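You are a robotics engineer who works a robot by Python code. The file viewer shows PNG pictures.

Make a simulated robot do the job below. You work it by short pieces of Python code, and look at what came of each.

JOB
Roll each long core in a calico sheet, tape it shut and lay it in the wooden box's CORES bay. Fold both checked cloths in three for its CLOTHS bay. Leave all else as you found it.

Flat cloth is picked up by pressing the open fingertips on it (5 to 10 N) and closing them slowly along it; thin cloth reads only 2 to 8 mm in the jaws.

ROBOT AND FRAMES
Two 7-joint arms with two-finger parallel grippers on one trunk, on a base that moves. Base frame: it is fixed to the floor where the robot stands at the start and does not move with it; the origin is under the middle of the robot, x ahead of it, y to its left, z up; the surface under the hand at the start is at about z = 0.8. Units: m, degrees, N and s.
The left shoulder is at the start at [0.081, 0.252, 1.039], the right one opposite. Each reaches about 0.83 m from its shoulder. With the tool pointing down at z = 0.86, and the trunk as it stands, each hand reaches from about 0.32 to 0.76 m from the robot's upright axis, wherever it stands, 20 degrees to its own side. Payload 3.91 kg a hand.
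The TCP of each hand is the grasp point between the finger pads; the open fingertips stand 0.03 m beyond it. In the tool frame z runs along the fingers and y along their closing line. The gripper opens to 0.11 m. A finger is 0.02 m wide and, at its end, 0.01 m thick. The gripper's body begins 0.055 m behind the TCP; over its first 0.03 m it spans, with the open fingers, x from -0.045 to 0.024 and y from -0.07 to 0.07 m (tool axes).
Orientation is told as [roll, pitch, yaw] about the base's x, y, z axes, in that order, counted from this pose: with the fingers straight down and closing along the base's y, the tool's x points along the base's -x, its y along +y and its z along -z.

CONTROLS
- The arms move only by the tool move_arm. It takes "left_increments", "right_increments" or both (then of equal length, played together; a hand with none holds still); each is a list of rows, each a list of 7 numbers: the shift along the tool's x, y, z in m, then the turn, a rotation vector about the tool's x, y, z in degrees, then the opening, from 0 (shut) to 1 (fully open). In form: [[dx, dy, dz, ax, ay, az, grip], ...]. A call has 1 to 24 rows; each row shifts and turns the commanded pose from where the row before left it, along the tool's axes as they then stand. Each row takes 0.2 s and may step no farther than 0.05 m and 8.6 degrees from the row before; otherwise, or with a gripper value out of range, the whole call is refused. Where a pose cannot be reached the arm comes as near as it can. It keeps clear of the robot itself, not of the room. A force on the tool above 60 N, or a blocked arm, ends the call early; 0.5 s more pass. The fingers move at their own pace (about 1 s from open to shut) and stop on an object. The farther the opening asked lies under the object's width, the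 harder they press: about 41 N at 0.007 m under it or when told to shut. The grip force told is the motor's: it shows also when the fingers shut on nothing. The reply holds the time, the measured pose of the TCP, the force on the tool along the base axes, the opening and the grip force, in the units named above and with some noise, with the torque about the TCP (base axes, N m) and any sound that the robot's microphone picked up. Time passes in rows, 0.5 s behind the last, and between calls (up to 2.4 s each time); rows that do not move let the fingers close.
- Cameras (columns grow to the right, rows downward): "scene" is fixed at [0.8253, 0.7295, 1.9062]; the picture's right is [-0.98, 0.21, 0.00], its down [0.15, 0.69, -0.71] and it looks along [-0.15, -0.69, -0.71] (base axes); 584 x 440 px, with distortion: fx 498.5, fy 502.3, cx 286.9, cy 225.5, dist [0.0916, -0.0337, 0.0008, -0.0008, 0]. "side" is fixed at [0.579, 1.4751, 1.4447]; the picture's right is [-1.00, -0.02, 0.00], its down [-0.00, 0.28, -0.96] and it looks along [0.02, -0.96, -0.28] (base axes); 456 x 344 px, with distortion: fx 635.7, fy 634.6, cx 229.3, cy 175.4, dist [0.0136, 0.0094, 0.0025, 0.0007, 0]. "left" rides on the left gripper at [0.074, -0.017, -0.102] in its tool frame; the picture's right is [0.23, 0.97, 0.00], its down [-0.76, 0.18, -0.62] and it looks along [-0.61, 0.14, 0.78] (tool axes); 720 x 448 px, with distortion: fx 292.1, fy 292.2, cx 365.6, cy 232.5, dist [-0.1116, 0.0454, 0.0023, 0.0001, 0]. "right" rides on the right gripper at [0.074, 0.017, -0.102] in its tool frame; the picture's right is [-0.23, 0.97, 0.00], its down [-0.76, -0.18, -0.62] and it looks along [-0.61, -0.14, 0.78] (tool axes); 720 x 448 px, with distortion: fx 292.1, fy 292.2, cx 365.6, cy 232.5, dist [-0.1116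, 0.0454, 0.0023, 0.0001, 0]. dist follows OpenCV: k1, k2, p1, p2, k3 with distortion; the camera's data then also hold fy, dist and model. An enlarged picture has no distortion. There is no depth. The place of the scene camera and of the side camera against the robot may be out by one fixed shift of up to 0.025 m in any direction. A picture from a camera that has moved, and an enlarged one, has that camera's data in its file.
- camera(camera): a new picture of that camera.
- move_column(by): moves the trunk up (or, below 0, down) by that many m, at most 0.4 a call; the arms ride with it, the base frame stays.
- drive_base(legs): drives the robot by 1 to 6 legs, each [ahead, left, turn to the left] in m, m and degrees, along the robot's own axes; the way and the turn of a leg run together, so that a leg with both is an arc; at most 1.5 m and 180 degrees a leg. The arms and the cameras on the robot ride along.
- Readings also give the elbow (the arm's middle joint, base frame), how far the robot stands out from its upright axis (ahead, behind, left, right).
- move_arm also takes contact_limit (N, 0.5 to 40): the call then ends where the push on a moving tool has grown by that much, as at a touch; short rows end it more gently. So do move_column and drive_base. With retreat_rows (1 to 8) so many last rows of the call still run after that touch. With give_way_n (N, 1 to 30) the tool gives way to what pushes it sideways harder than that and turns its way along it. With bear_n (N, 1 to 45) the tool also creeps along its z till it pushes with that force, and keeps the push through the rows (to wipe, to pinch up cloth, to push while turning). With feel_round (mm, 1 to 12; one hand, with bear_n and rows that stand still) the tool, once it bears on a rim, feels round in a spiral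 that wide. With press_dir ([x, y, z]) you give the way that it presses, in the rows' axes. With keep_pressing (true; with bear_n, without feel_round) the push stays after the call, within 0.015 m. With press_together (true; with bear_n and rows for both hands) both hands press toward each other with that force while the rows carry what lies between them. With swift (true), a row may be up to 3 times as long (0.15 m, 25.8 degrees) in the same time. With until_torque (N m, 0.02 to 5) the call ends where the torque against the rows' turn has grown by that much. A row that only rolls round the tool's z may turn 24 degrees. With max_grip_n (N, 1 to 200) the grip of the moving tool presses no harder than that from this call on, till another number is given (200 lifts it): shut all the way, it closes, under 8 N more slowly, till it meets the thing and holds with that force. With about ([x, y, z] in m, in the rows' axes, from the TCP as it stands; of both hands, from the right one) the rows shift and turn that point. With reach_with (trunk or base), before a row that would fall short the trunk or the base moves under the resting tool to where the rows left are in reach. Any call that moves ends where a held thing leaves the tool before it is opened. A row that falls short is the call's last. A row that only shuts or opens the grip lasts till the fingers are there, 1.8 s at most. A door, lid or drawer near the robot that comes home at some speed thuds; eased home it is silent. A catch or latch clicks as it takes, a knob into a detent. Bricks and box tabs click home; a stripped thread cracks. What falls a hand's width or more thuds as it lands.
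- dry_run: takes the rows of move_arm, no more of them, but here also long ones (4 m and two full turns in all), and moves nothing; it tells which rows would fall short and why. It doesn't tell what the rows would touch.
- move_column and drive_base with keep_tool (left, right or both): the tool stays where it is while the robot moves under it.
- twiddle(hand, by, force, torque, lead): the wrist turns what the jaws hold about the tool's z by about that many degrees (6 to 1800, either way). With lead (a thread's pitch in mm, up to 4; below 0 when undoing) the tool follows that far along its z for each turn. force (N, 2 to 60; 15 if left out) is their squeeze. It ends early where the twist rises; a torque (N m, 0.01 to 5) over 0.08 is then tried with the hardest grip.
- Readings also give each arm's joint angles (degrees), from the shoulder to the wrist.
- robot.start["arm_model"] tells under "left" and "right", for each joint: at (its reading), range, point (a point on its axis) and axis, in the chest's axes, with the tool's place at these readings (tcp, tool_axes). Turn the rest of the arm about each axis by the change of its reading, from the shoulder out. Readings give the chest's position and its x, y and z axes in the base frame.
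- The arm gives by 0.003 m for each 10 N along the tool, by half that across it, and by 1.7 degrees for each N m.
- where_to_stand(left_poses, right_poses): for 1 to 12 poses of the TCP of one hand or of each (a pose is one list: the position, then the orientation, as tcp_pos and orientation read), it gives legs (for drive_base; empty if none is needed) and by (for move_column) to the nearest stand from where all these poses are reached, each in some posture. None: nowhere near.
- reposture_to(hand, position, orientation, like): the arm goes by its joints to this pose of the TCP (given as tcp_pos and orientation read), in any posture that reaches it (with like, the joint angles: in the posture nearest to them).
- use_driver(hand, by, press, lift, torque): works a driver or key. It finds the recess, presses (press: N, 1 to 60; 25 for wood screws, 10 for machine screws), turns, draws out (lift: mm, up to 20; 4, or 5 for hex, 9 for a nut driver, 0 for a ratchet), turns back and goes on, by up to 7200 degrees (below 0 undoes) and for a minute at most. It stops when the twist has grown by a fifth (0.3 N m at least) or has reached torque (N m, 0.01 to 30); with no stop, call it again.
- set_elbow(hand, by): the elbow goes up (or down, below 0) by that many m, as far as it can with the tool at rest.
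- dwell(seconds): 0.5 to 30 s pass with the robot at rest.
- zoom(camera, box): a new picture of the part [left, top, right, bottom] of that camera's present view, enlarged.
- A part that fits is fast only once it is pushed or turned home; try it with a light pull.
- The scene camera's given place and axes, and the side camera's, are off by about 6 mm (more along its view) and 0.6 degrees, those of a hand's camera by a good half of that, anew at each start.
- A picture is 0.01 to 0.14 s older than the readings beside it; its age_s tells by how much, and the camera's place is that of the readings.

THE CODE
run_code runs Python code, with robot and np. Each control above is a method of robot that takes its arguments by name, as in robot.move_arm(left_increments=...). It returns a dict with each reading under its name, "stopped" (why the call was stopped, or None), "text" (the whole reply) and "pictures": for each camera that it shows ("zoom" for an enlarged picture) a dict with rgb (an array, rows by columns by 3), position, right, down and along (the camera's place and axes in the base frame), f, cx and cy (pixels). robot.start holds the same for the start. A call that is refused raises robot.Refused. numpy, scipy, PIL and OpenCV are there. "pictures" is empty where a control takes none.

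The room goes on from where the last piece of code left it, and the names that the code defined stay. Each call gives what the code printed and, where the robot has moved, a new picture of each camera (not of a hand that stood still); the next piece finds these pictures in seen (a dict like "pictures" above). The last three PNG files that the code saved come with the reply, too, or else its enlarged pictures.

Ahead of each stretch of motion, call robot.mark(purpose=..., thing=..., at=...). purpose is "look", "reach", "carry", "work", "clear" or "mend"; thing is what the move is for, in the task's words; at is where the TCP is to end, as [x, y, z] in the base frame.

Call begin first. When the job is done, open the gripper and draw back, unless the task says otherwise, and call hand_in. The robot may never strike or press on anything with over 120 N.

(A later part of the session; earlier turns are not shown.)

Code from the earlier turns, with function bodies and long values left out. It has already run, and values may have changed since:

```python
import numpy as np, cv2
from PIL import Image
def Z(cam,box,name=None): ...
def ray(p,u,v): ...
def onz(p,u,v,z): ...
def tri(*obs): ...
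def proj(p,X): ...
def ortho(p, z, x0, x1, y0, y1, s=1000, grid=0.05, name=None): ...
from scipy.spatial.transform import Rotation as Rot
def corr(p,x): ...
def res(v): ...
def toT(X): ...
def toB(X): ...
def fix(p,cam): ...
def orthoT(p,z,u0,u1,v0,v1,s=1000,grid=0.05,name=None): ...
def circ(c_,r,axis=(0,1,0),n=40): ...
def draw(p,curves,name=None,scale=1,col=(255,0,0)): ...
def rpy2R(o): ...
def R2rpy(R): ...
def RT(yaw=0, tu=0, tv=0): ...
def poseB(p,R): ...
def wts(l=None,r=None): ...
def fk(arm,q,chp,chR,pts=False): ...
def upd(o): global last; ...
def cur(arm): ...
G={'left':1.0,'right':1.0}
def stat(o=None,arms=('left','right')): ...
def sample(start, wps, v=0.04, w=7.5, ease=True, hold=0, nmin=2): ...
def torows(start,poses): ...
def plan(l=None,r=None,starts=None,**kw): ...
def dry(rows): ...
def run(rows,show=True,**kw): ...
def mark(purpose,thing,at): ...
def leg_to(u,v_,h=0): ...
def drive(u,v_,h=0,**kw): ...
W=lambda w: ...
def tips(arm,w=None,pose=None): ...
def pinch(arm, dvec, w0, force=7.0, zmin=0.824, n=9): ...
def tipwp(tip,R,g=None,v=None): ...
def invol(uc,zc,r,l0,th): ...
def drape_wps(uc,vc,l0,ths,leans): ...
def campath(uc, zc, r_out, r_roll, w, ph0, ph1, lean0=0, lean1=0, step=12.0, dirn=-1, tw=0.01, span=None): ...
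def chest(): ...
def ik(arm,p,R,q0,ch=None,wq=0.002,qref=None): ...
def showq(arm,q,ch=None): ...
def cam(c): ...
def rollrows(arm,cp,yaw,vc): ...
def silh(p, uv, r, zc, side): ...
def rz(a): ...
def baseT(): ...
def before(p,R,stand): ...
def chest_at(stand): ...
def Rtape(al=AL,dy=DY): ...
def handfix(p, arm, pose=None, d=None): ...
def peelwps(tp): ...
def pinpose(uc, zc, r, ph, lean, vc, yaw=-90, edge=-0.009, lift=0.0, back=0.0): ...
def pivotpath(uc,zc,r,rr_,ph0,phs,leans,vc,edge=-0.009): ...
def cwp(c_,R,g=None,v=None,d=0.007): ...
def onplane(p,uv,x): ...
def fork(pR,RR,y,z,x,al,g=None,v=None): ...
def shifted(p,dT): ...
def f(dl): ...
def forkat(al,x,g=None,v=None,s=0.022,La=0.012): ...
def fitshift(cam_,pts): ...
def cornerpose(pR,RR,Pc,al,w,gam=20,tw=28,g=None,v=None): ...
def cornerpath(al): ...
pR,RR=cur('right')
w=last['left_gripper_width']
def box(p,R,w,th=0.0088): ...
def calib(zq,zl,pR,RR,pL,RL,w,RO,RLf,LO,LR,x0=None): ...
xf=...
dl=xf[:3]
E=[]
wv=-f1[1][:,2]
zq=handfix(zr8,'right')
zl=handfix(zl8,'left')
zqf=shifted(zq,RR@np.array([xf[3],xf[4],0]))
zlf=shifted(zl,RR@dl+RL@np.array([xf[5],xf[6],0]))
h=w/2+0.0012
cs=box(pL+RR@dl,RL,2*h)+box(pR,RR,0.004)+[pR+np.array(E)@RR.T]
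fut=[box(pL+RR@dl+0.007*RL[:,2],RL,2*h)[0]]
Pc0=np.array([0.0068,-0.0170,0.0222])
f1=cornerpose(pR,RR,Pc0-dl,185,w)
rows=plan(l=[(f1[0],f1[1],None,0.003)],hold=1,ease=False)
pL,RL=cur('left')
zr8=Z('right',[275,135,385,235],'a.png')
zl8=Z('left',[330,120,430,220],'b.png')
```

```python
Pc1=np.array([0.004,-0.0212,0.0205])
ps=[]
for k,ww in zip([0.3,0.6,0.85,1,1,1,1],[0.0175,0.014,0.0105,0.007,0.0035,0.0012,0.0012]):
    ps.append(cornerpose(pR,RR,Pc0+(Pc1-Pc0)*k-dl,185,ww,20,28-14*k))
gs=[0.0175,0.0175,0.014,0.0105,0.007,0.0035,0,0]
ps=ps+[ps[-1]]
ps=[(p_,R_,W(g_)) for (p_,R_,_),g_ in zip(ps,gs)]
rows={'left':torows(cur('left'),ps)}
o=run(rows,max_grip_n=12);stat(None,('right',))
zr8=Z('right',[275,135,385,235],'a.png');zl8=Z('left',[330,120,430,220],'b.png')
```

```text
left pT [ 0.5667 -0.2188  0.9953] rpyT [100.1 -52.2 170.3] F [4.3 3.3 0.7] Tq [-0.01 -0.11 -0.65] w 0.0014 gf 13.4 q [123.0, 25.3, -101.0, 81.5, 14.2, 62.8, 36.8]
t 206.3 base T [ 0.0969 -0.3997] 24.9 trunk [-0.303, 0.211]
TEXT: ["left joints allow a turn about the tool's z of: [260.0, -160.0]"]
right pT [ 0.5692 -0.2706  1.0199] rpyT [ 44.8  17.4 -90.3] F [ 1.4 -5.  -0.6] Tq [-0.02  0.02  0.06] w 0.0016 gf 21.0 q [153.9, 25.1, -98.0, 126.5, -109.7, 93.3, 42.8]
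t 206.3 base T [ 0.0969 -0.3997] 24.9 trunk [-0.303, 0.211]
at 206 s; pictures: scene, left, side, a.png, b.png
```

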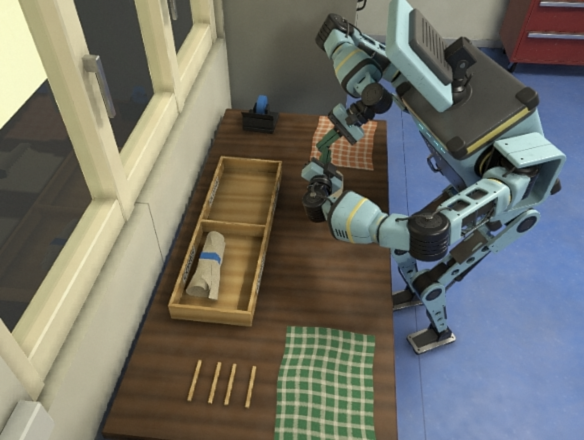

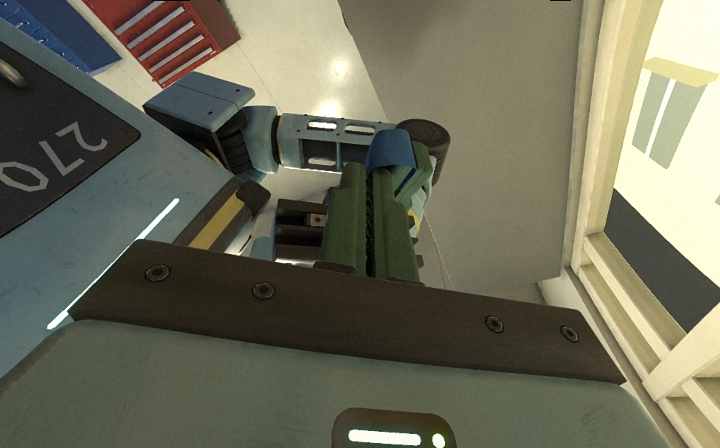

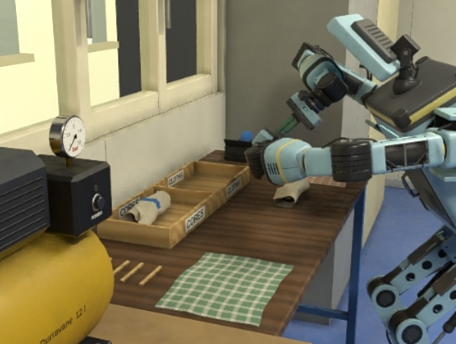

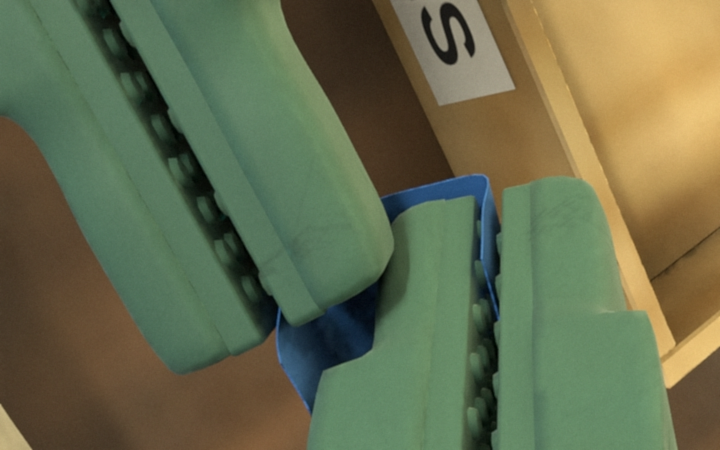

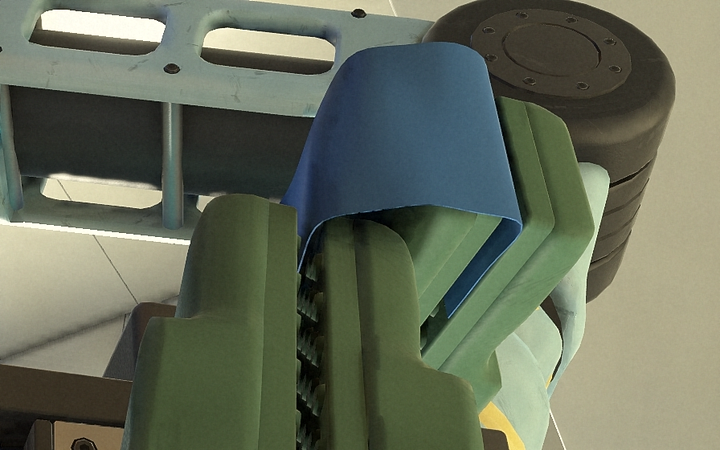

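```python
def dmodel(al):
    a=np.radians(al);a0=np.radians(185);xl=lambda a:np.array([0,np.sin(a),-np.cos(a)])
    return dl-0.0045*(xl(a)-xl(a0))
TAB={185:(-0.0215,0.021),165:(-0.0235,0.025),140:(-0.024,0.032),115:(-0.022,0.0385),90:(-0.0183,0.0443),60:(-0.013,0.049),30:(-0.007,0.0525),0:(-0.001,0.054)}
def swingpose(al,gm,tw_,g=0.0,dz=0,dy=0,dx=0,w_=0.0014):
    return cornerpose(pR,RR,np.array([0.007+dx,TAB[al][0]+dy,TAB[al][1]+dz])-dmodel(al),al,w_,gm,tw_,g)
wp=[swingpose(165,20,13),swingpose(140,19,11),swingpose(115,18,9),swingpose(90,17,8)]
d=dry(plan(l=wp+[swingpose(60,16,8),swingpose(30,15,8),swingpose(0,15,10)],w=7))
rows=plan(l=wp,w=6.5)
o=run(rows);stat(None,('right',))
zr8=Z('right',[255,105,405,235],'a.png');zl8=Z('left',[320,100,470,230],'b.png')
```

```text
dry 28 rows: every row is in reach
left pT [ 0.5927 -0.2168  0.9878] rpyT [ 62.8  33.4 144.9] F [ 3.  -0.8  0. ] Tq [ 0.03  0.14 -0.42] w 0.0014 gf 13.5 q [125.2, 10.2, -89.7, 55.9, -21.3, 89.2, -34.7]
t 210.0 base T [ 0.0969 -0.3997] 24.9 trunk [-0.303, 0.211]
TEXT: ["left joints allow a turn about the tool's z of: [150.0, -230.0]"]
right pT [ 0.5688 -0.2696  1.0202] rpyT [ 44.8  17.6 -90.1] F [ 0.9 -0.8 -0.2] Tq [0.05 0.01 0.06] w 0.0016 gf 21.1 q [153.8, 25.0, -97.9, 126.5, -109.8, 93.1, 42.8]
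t 210.0 base T [ 0.0969 -0.3997] 24.9 trunk [-0.303, 0.211]
at 210 s; pictures: scene, left, side, a.png, b.png
```

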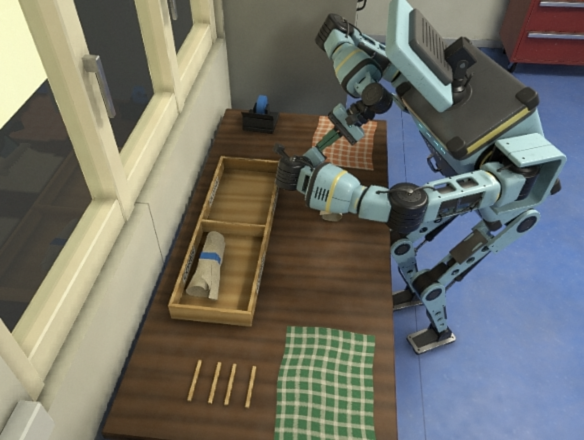

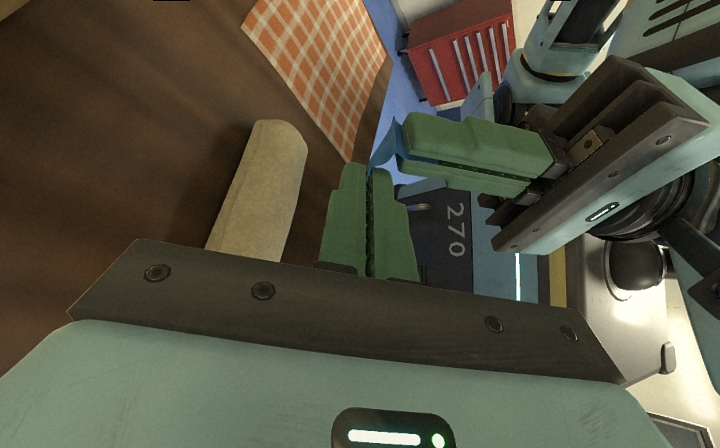

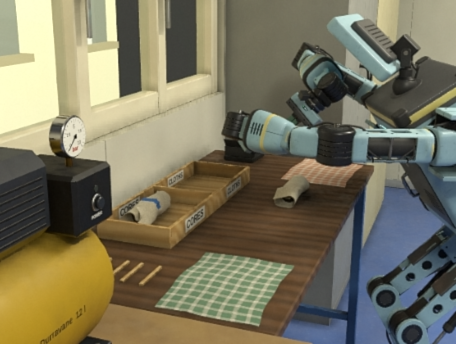

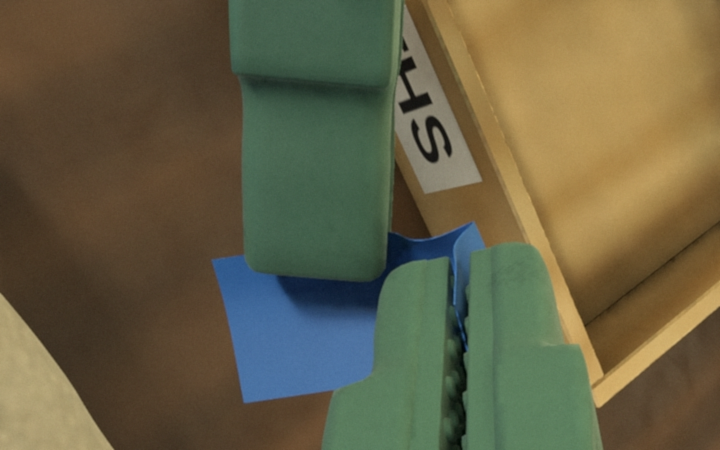

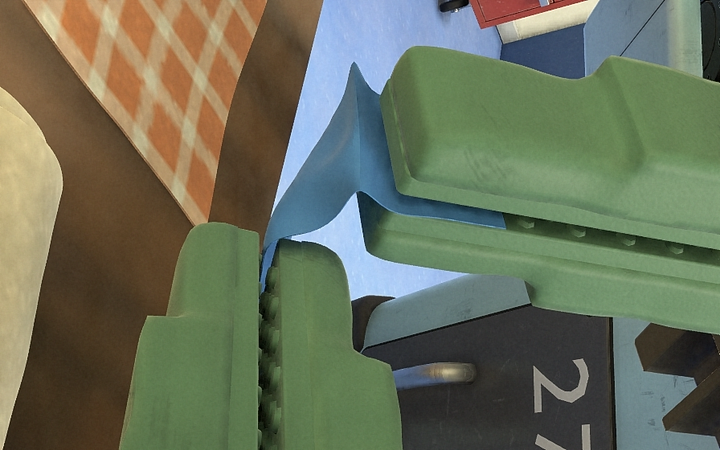

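```python
print(cur('left')); print(cur('right'))
```

```text
(array([ 0.5927, -0.2168,  0.9878]), array([[ 0.683 , -0.6634, -0.3056],
       [-0.48  , -0.0924, -0.8724],
       [ 0.5505,  0.7425, -0.3816]]))
(array([ 0.5688, -0.2696,  1.0202]), array([[ 0.0017,  0.7092,  0.705 ],
       [ 0.9532, -0.2143,  0.2133],
       [ 0.3024,  0.6717, -0.6764]]))
at 210 s; pictures: none, as the robot has not moved
```

```python
print(TAB, dl)
pr=cam('right'); pl=cam('left'); ps=cam('scene'); 
Image.fromarray(pr['rgb']).save('a.png');Image.fromarray(pl['rgb']).save('b.png');Image.fromarray(cv2.resize(ps['rgb'],None,fx=2,fy=2,interpolation=cv2.INTER_CUBIC)).save('c.png')
```

```text
{185: (-0.0215, 0.021), 165: (-0.0235, 0.025), 140: (-0.024, 0.032), 115: (-0.022, 0.0385), 90: (-0.0183, 0.0443), 60: (-0.013, 0.049), 30: (-0.007, 0.0525), 0: (-0.001, 0.054)} [-0.0041  0.0011 -0.0053]
at 210 s; pictures: a.png, b.png, c.png
```

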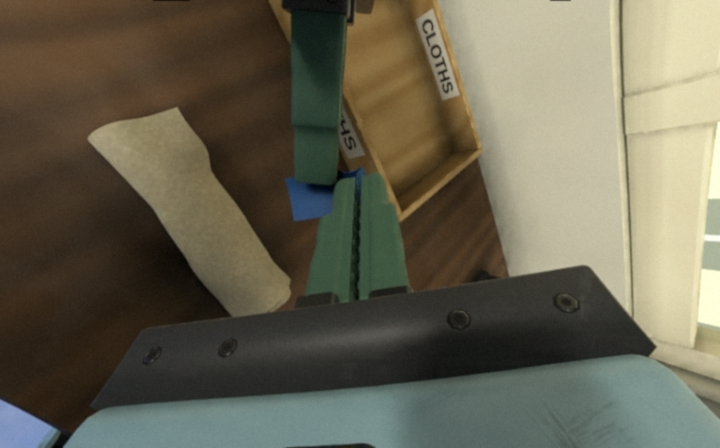

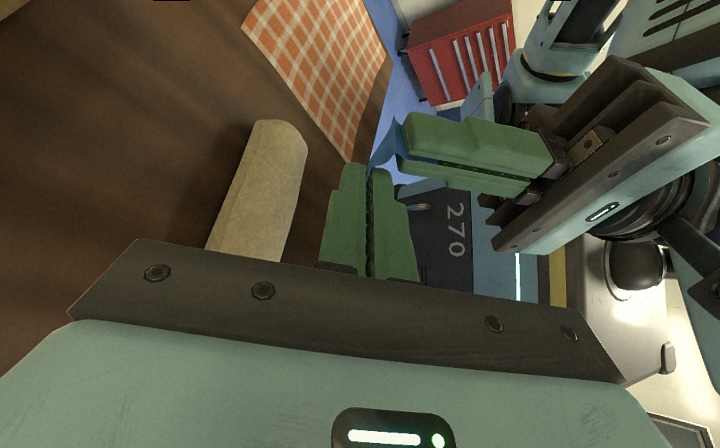

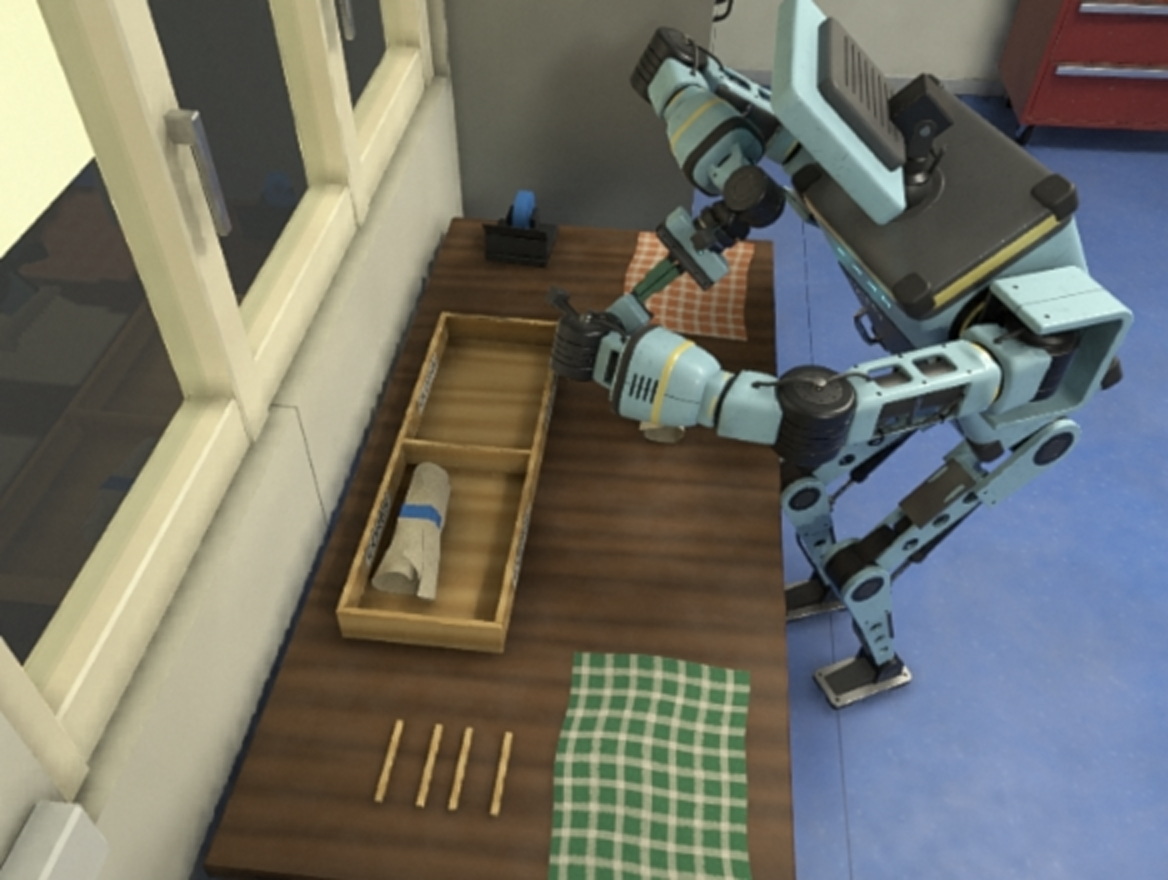

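```python
wps=[swingpose(60,16,8),swingpose(30,15,8),swingpose(0,15,10)]
rows=plan(l=wps,w=7)
d=dry(rows);print(d['text'][:200],len(rows['left']))
if 'every row' in d['text']:
    mark('mend','tape strip',wps[-1][0])
    o=run(rows)
    stat()
    Z('left',[280,70,480,220],'a.png');Z('right',[240,90,440,240],'b.png')
    ps=fix(cam('side'),'side');c=proj(ps,toB(np.array([pR+RR@np.array([0,0,0.04])])))[0];print(c)
    Z('side',[int(c[0]-45),int(c[1]-35),int(c[0]+45),int(c[1]+35)],'c.png')
```

```text
dry 14 rows: every row is in reach
every row is in reach 14
left pT [ 0.6092 -0.2181  1.0001] rpyT [-45.3  34.9  33.5] F [ 2.6  0.5 -1.4] Tq [-0.11  0.14 -0.23] w 0.0014 gf 13.7 q [123.4, 18.2, -77.8, 75.1, -48.0, 69.7, -103.7]
t 213.1 base T [ 0.0969 -0.3997] 24.9 trunk [-0.303, 0.211]
TEXT: ["left joints allow a turn about the tool's z of: [70.0, -320.0]"]
left pT [ 0.6092 -0.2181  1.0001] rpyT [-45.3  34.9  33.5] F [ 2.6  0.5 -1.4] Tq [-0.11  0.14 -0.23] w 0.0014 gf 13.7 q [123.4, 18.2, -77.8, 75.1, -48.0, 69.7, -103.7]
right pT [ 0.5686 -0.2696  1.0205] rpyT [ 44.8  17.6 -90.1] F [ 0.6 -0.8  0.4] Tq [0.05 0.03 0.06] w 0.0016 gf 21.2 q [153.7, 25.0, -98.0, 126.5, -110.0, 93.1, 43.0]
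t 213.1 base T [ 0.0969 -0.3997] 24.9 trunk [-0.303, 0.211]
[274.5858 135.7328]
at 213 s; pictures: scene, left, side, a.png, b.png, c.png
```

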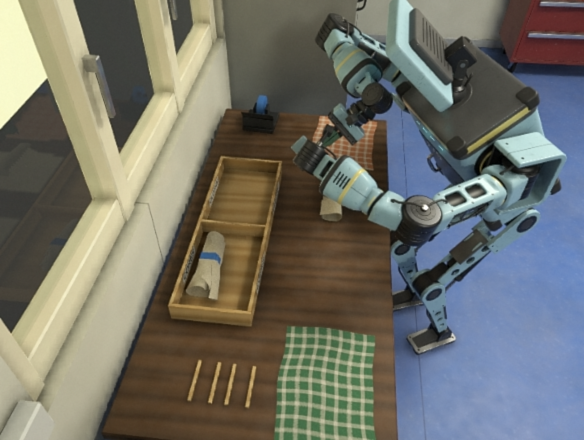

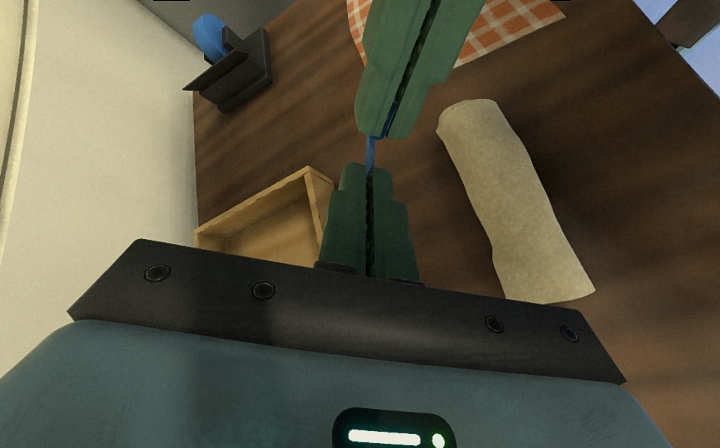

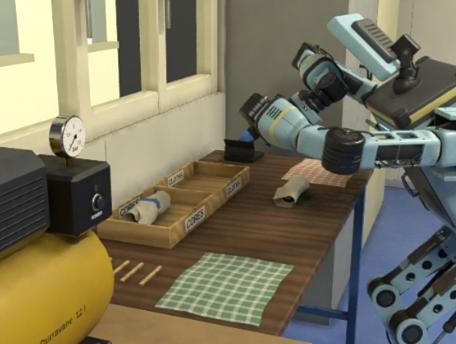

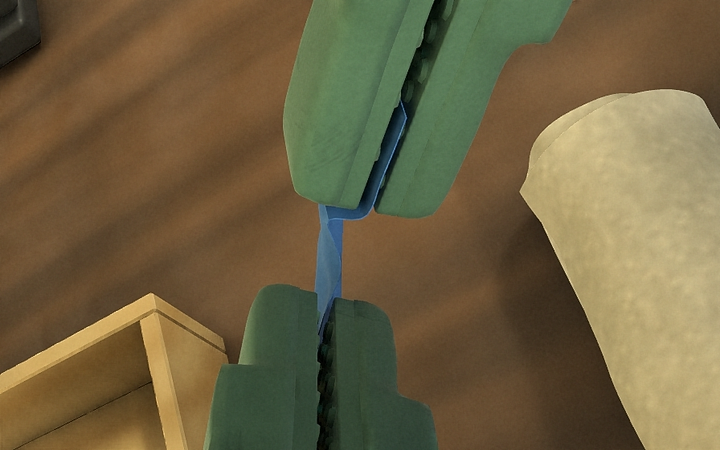

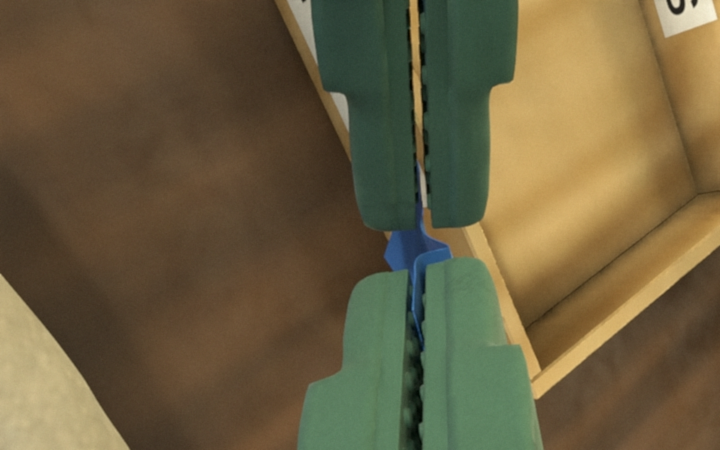

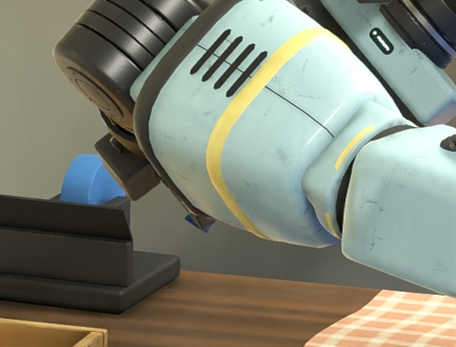

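```python
pl=Z('left',[330,100,420,180],'a.png');pr=Z('right',[315,135,395,205],'b.png')
print(pl['rgb'].shape,pr['rgb'].shape)
pL,RL=cur('left');pR2,RR2=cur('right')
print('left tcp in right tool',RR2.T@(pL-pR2),'tip',RR2.T@(pL+0.03*RL[:,2]-pR2));print((RR2.T@RL).round(2))
```

```text
(450, 720, 3) (450, 720, 3)
left tcp in right tool [0.0429 0.0041 0.0534] tip [ 0.0144 -0.0011  0.0611]
[[-0.26  0.17 -0.95]
 [-0.   -0.98 -0.17]
 [-0.97 -0.04  0.26]]
at 213 s; pictures: a.png, b.png
```

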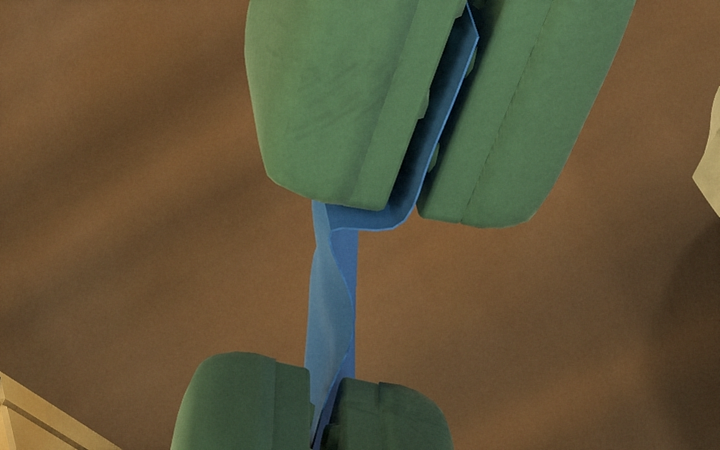

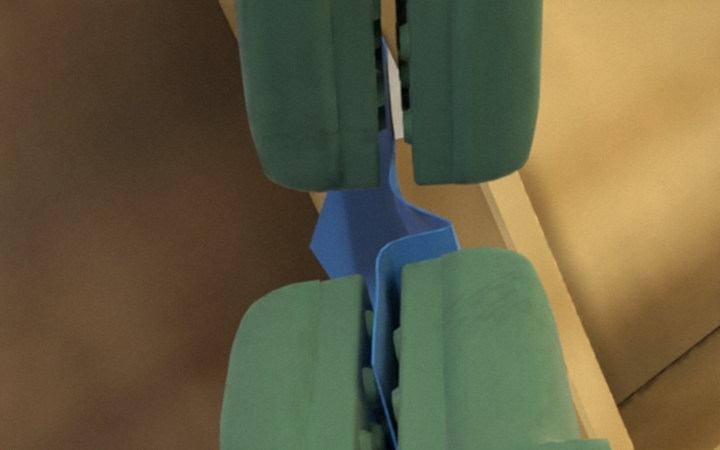

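```python
wps=[swingpose(0,15,10,dz=0.005)]
rows=plan(l=wps,v=0.002,ease=False)
mark('mend','tape strip',wps[-1][0])
o=run(rows);stat()
pl=Z('left',[320,90,440,190],'a.png');pr=Z('right',[305,120,405,205],'b.png')
```

```text
left pT [ 0.612  -0.2184  0.9976] rpyT [-45.2  35.   33.5] F [ 2.5  0.1 -0.5] Tq [-0.08  0.17 -0.28] w 0.0014 gf 13.8 q [123.2, 17.6, -77.9, 74.1, -48.1, 70.0, -104.1]
t 214.0 base T [ 0.0969 -0.3997] 24.9 trunk [-0.303, 0.211]
TEXT: ["left joints allow a turn about the tool's z of: [70.0, -320.0]"]
left pT [ 0.612  -0.2184  0.9976] rpyT [-45.2  35.   33.5] F [ 2.5  0.1 -0.5] Tq [-0.08  0.17 -0.28] w 0.0014 gf 13.8 q [123.2, 17.6, -77.9, 74.1, -48.1, 70.0, -104.1]
right pT [ 0.5689 -0.2696  1.0201] rpyT [ 44.8  17.6 -90.1] F [ 0.9 -0.8 -0.1] Tq [0.04 0.04 0.05] w 0.0016 gf 20.8 q [153.7, 25.0, -98.1, 126.5, -110.0, 93.1, 42.9]
t 214.0 base T [ 0.0969 -0.3997] 24.9 trunk [-0.303, 0.211]
at 214 s; pictures: scene, side, a.png, b.png
```

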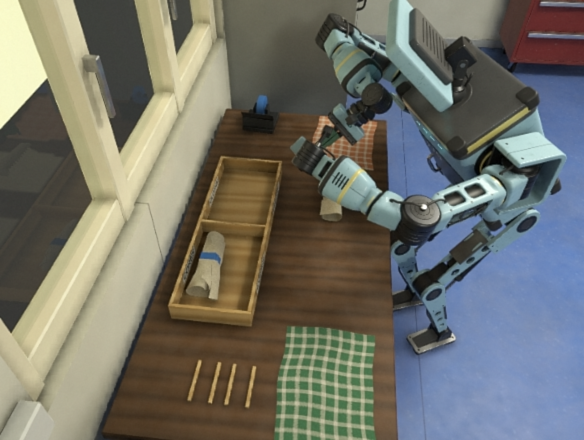

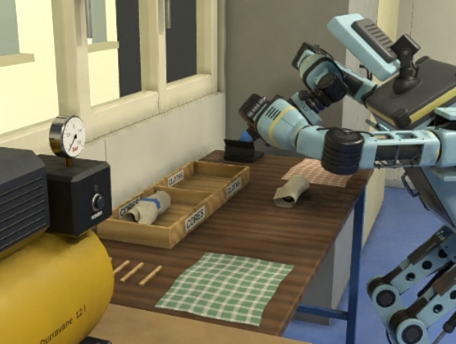

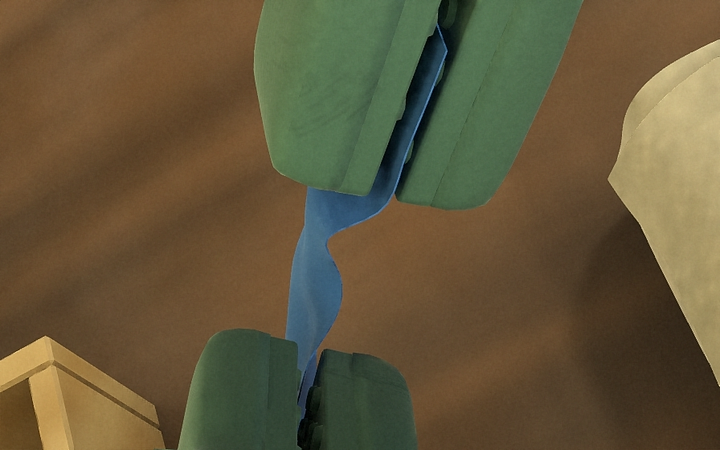

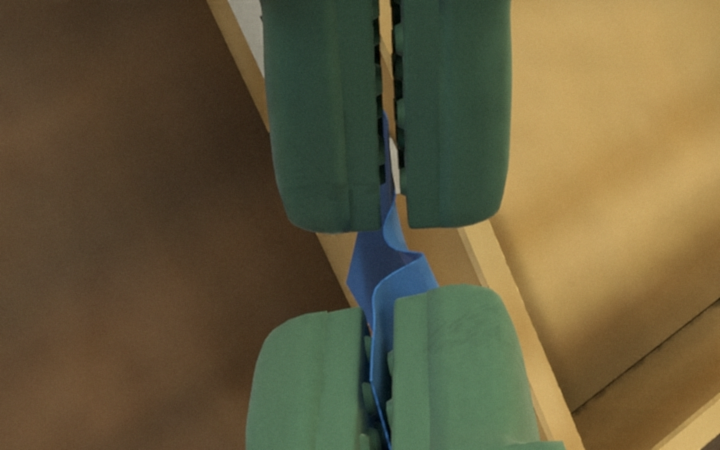

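```python
wps=[swingpose(0,15,10,dz=0.0085)]
rows=plan(l=wps,v=0.002,ease=False)
o=run(rows);stat()
pl=Z('left',[320,90,440,190],'a.png');pr=Z('right',[305,120,405,205],'b.png')
```

```text
left pT [ 0.6152 -0.2174  0.9945] rpyT [-45.2  35.1  33.3] F [0.9 0.3 1. ] Tq [-0.13  0.21 -0.33] w 0.0014 gf 14.6 q [122.9, 17.2, -77.8, 73.0, -48.1, 70.4, -104.9]
t 215.0 base T [ 0.0969 -0.3997] 24.9 trunk [-0.303, 0.211]
TEXT: ["left joints allow a turn about the tool's z of: [70.0, -320.0]"]
left pT [ 0.6152 -0.2174  0.9945] rpyT [-45.2  35.1  33.3] F [0.9 0.3 1. ] Tq [-0.13  0.21 -0.33] w 0.0014 gf 14.6 q [122.9, 17.2, -77.8, 73.0, -48.1, 70.4, -104.9]
right pT [ 0.5696 -0.2697  1.0194] rpyT [ 44.8  17.5 -90.2] F [ 2.5 -1.1 -1.8] Tq [0.03 0.03 0.04] w 0.0016 gf 20.6 q [153.6, 25.0, -98.2, 126.4, -110.0, 93.1, 42.9]
t 215.0 base T [ 0.0969 -0.3997] 24.9 trunk [-0.303, 0.211]
at 215 s; pictures: scene, left, side, a.png, b.png
```

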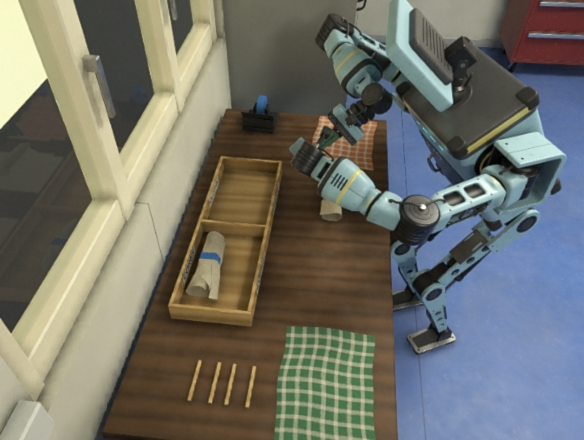

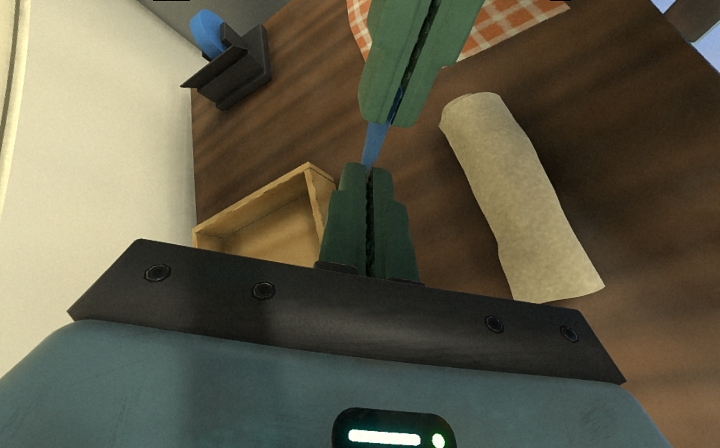

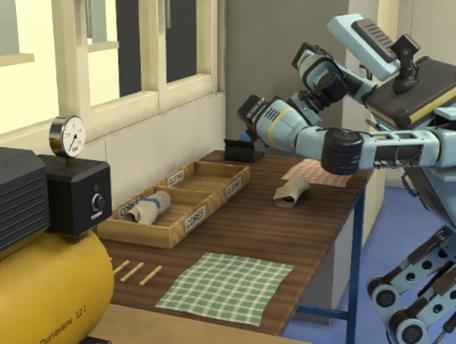

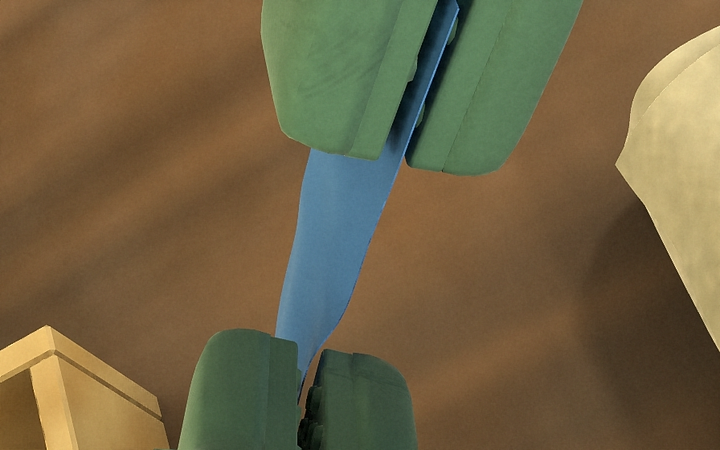

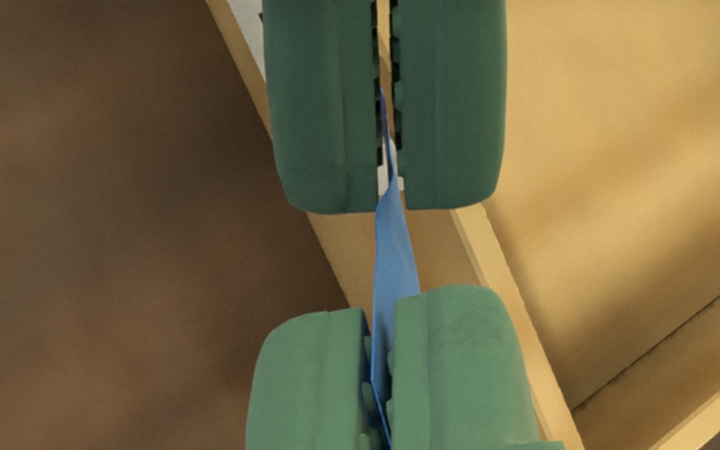

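```python
w1=swingpose(0,15,10,dz=0.0073)
rows=plan(l=[w1],v=0.002,ease=False)
rows['left']+= [[0,0,0,0,0,0,0.0],[0,0,0,0,0,0,float(W(0.013))],[0,0,0,0,0,0,float(W(0.013))]]
o=run(rows);stat()
pl=Z('left',[320,90,440,190],'a.png');pr=Z('right',[295,110,415,210],'b.png')
```

```text
left pT [ 0.6146 -0.2175  0.9946] rpyT [-45.3  35.2  33.7] F [ 2.1 -0.6 -0.3] Tq [-0.04  0.15 -0.27] w 0.0134 gf 0.0 q [122.8, 17.5, -77.8, 73.5, -48.2, 70.0, -104.4]
t 216.2 base T [ 0.0969 -0.3997] 24.9 trunk [-0.303, 0.211]
TEXT: ["left joints allow a turn about the tool's z of: [70.0, -320.0]"]
left pT [ 0.6146 -0.2175  0.9946] rpyT [-45.3  35.2  33.7] F [ 2.1 -0.6 -0.3] Tq [-0.04  0.15 -0.27] w 0.0134 gf 0.0 q [122.8, 17.5, -77.8, 73.5, -48.2, 70.0, -104.4]
right pT [ 0.5689 -0.2693  1.0202] rpyT [ 44.8  17.6 -90.1] F [ 1.  -0.6 -0.4] Tq [0.05 0.03 0.06] w 0.0016 gf 21.1 q [153.7, 25.0, -98.1, 126.5, -110.0, 93.0, 42.9]
t 216.2 base T [ 0.0969 -0.3997] 24.9 trunk [-0.303, 0.211]
at 216 s; pictures: scene, left, side, a.png, b.png
```

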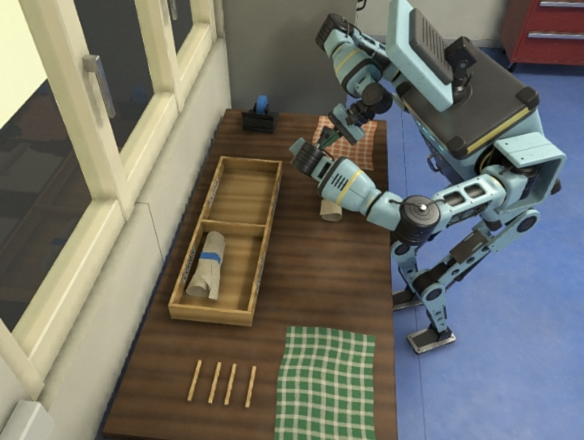

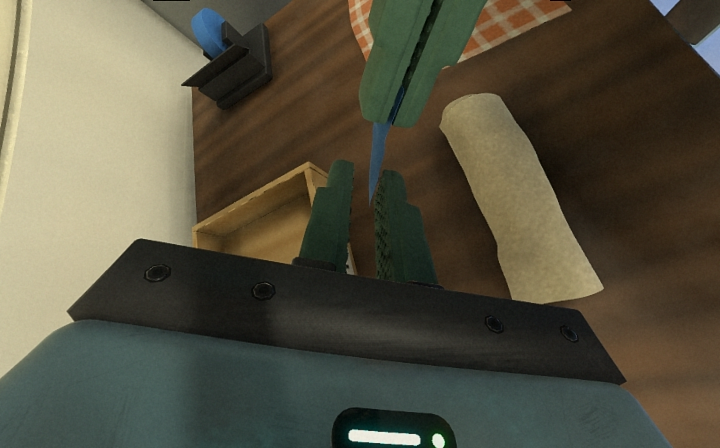

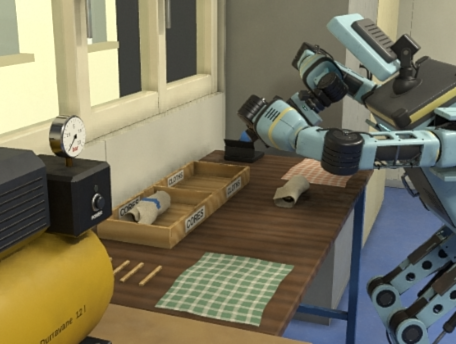

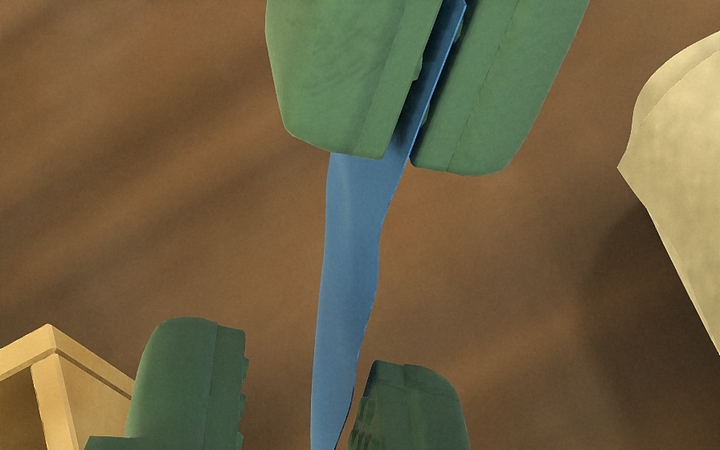

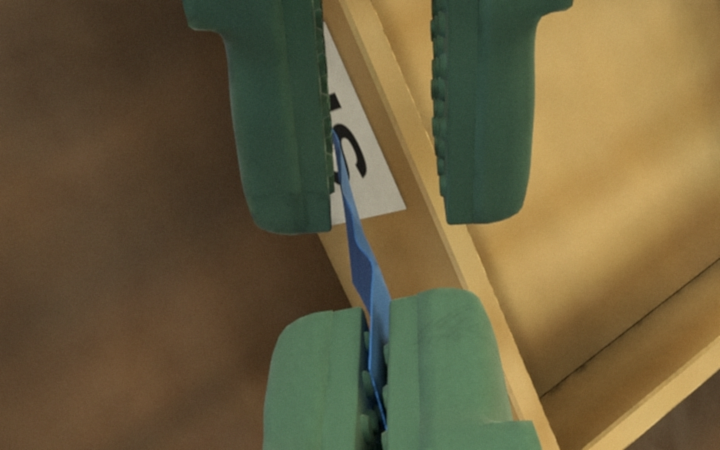

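```python
pl=Z('left',[320,150,440,230],'a.png');pr=Z('right',[315,125,385,185],'b.png')
pL,RL=cur('left');pR2,RR2=cur('right')
print('left tcp in right tool',RR2.T@(pL-pR2),'tip',RR2.T@(pL+0.03*RL[:,2]-pR2));print((RR2.T@RL).round(2))
```

```text
left tcp in right tool [0.0418 0.0041 0.0606] tip [ 0.0132 -0.0011  0.0682]
[[-0.26  0.16 -0.95]
 [ 0.   -0.99 -0.17]
 [-0.97 -0.05  0.25]]
at 216 s; pictures: a.png, b.png
```

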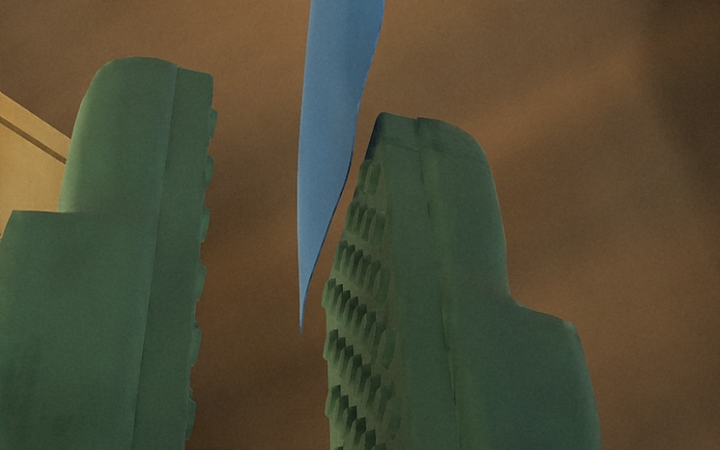

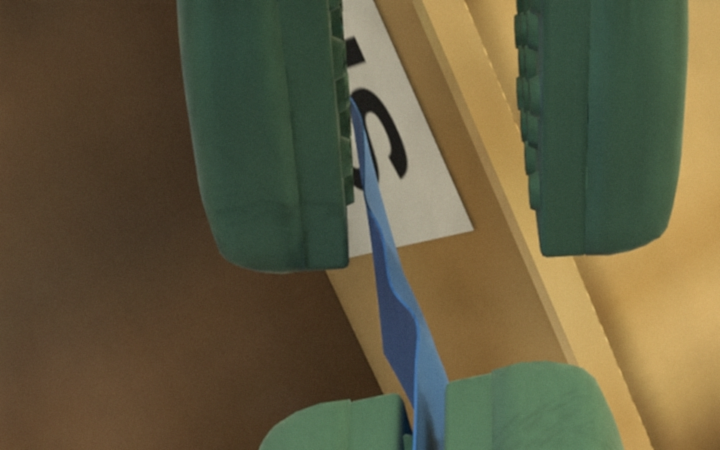

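```python
pL,RL=cur('left')
q_=pL+RR@np.array([0,-0.003,0])
rows=plan(l=[(q_,RL,None)],v=0.001,ease=False)
o=run(rows);stat()
pl=Z('left',[320,110,460,230],'a.png');pr=Z('right',[295,115,395,205],'b.png')
```

```text
left pT [ 0.6125 -0.2169  0.9927] rpyT [-45.3  35.2  33.7] F [ 2.2 -0.2 -0.4] Tq [-0.1   0.14 -0.28] w 0.0134 gf 0.1 q [122.6, 17.9, -77.9, 74.3, -48.3, 69.7, -104.3]
t 216.9 base T [ 0.0969 -0.3997] 24.9 trunk [-0.303, 0.211]
TEXT: ["left joints allow a turn about the tool's z of: [70.0, -320.0]"]
left pT [ 0.6125 -0.2169  0.9927] rpyT [-45.3  35.2  33.7] F [ 2.2 -0.2 -0.4] Tq [-0.1   0.14 -0.28] w 0.0134 gf 0.1 q [122.6, 17.9, -77.9, 74.3, -48.3, 69.7, -104.3]
right pT [ 0.569  -0.2694  1.0201] rpyT [ 44.8  17.6 -90.1] F [ 1.  -0.7 -0.5] Tq [0.08 0.03 0.08] w 0.0016 gf 21.0 q [153.7, 25.0, -98.1, 126.5, -110.0, 93.0, 42.9]
t 216.9 base T [ 0.0969 -0.3997] 24.9 trunk [-0.303, 0.211]
at 217 s; pictures: scene, side, a.png, b.png
```

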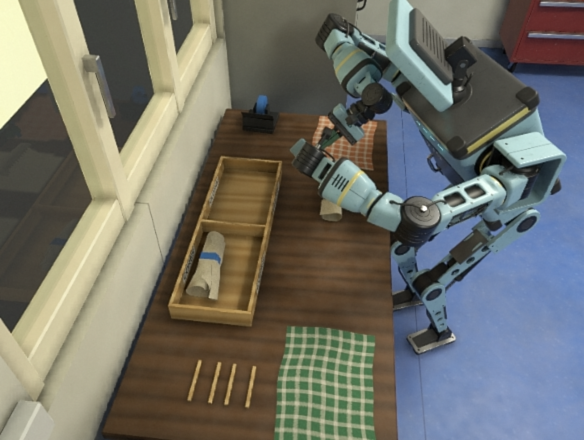

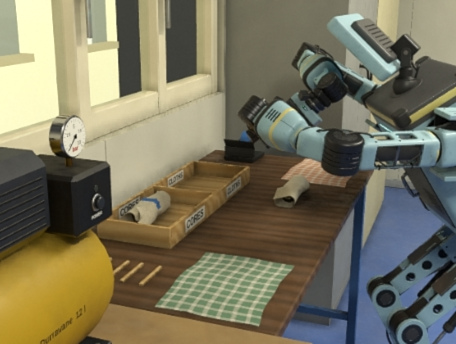

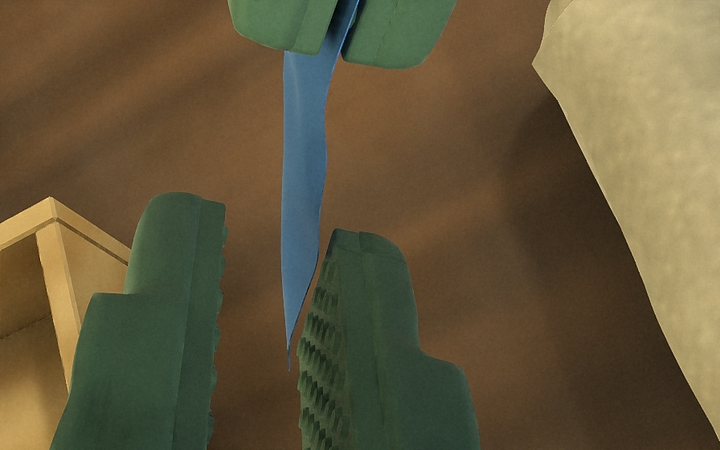

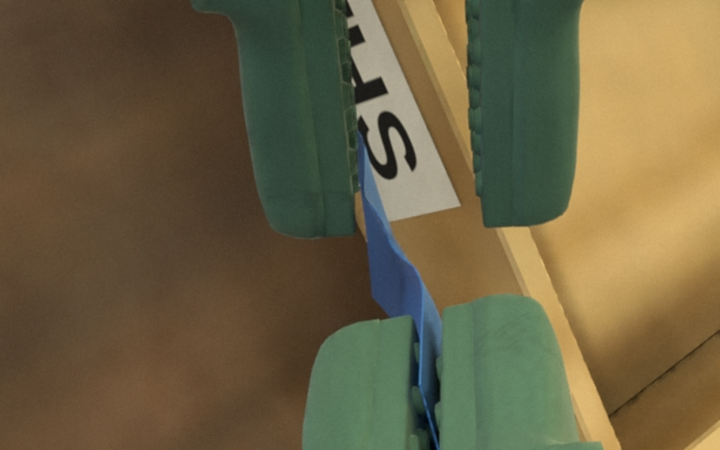

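```python
pL,RL=cur('left')
dd=RL.T@(RR@np.array([0,0.0005,0.001]))
rows={'left':[[*map(float,dd),0,0,0,G['left']]]*3+[[0,0,0,0,0,0,G['left']]]*2}
o=run(rows);stat()
pl=Z('left',[320,110,460,230],'a.png');pr=Z('right',[295,115,395,205],'b.png')
```

```text
left pT [ 0.6149 -0.2163  0.9913] rpyT [-45.3  35.2  33.7] F [ 2.3 -0.2 -0.3] Tq [-0.09  0.17 -0.29] w 0.0134 gf 0.1 q [122.5, 17.5, -77.9, 73.4, -48.3, 70.0, -104.7]
t 218.0 base T [ 0.0969 -0.3997] 24.9 trunk [-0.303, 0.211]
TEXT: ["left joints allow a turn about the tool's z of: [70.0, -320.0]"]
left pT [ 0.6149 -0.2163  0.9913] rpyT [-45.3  35.2  33.7] F [ 2.3 -0.2 -0.3] Tq [-0.09  0.17 -0.29] w 0.0134 gf 0.1 q [122.5, 17.5, -77.9, 73.4, -48.3, 70.0, -104.7]
right pT [ 0.569  -0.2694  1.0201] rpyT [ 44.8  17.6 -90.1] F [ 1.1 -0.7 -0.5] Tq [0.06 0.03 0.07] w 0.0016 gf 20.8 q [153.7, 25.0, -98.1, 126.5, -110.0, 93.1, 42.9]
t 218.0 base T [ 0.0969 -0.3997] 24.9 trunk [-0.303, 0.211]
at 218 s; pictures: scene, side, a.png, b.png
```

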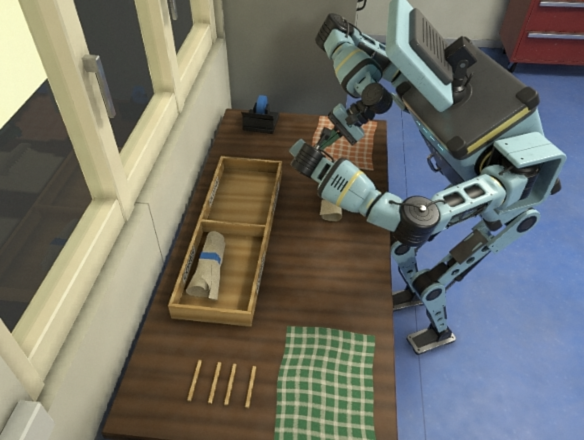

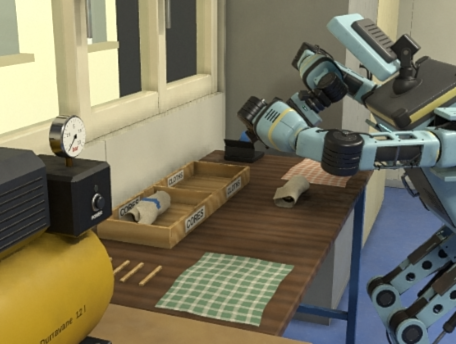

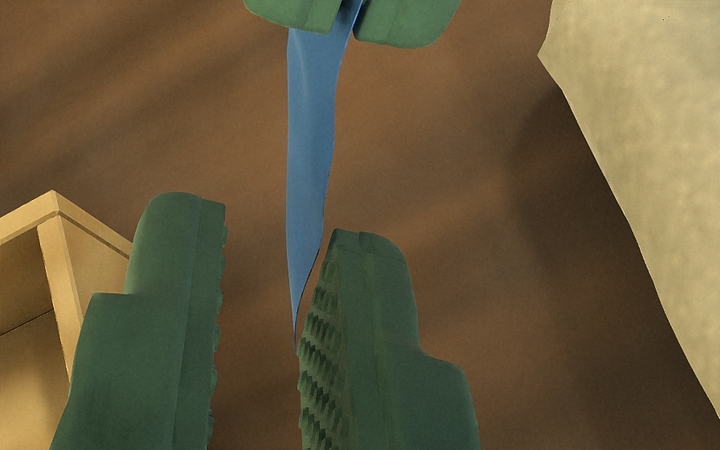

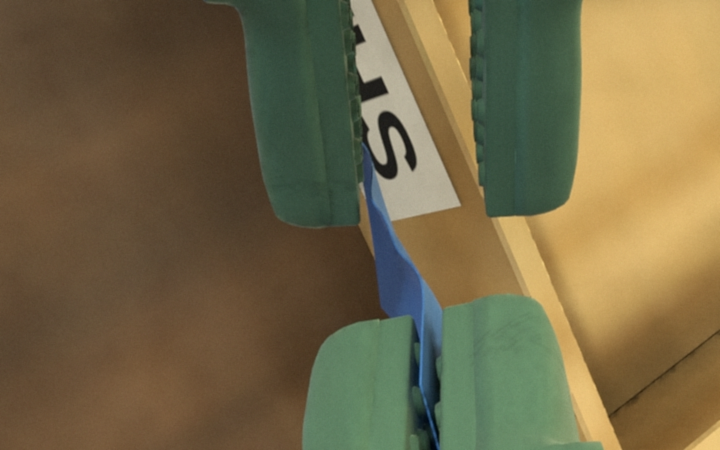

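```python
def arcpose(pL,RL,deg,din=0.0,hz=0.036):
    H=pR+RR@np.array([0,0,hz]);M=Rot.from_rotvec(RR[:,0]*np.radians(deg)).as_matrix()
    q=pL-RR@np.array([0,-0.22,0.975])*din
    return (H+M@(q-H),M@RL,None)
pL0,RL0=cur('left')
w_=arcpose(pL0,RL0,16,0.002)
print(RR.T@(w_[0]+0.03*w_[1][:,2]-pR), RR.T@(pL0+0.03*RL0[:,2]-pR))
rows=plan(l=[arcpose(pL0,RL0,8,0.001),w_],w=2.7,ease=False)
o=run(rows);stat()
pl=Z('left',[320,110,460,230],'a.png');pr=Z('right',[275,115,395,215],'b.png')
```

```text
[ 0.0134 -0.0117  0.0667] [ 0.0134 -0.0033  0.0707]
left pT [ 0.609  -0.2151  0.9881] rpyT [-32.4  47.   47.2] F [ 2.9 -0.4 -0.3] Tq [-0.02  0.19 -0.32] w 0.0134 gf 0.1 q [124.5, 16.3, -81.5, 70.1, -42.6, 73.8, -93.3]
t 219.8 base T [ 0.0969 -0.3997] 24.9 trunk [-0.303, 0.211]
TEXT: ["left joints allow a turn about the tool's z of: [90.0, -300.0]"]
left pT [ 0.609  -0.2151  0.9881] rpyT [-32.4  47.   47.2] F [ 2.9 -0.4 -0.3] Tq [-0.02  0.19 -0.32] w 0.0134 gf 0.1 q [124.5, 16.3, -81.5, 70.1, -42.6, 73.8, -93.3]
right pT [ 0.569  -0.2694  1.0198] rpyT [ 44.8  17.6 -90.1] F [ 1.  -0.7 -0.4] Tq [0.06 0.02 0.07] w 0.0016 gf 20.7 q [153.7, 25.0, -98.0, 126.5, -109.9, 93.1, 42.9]
t 219.8 base T [ 0.0969 -0.3997] 24.9 trunk [-0.303, 0.211]
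at 220 s; pictures: scene, left, side, a.png, b.png
```

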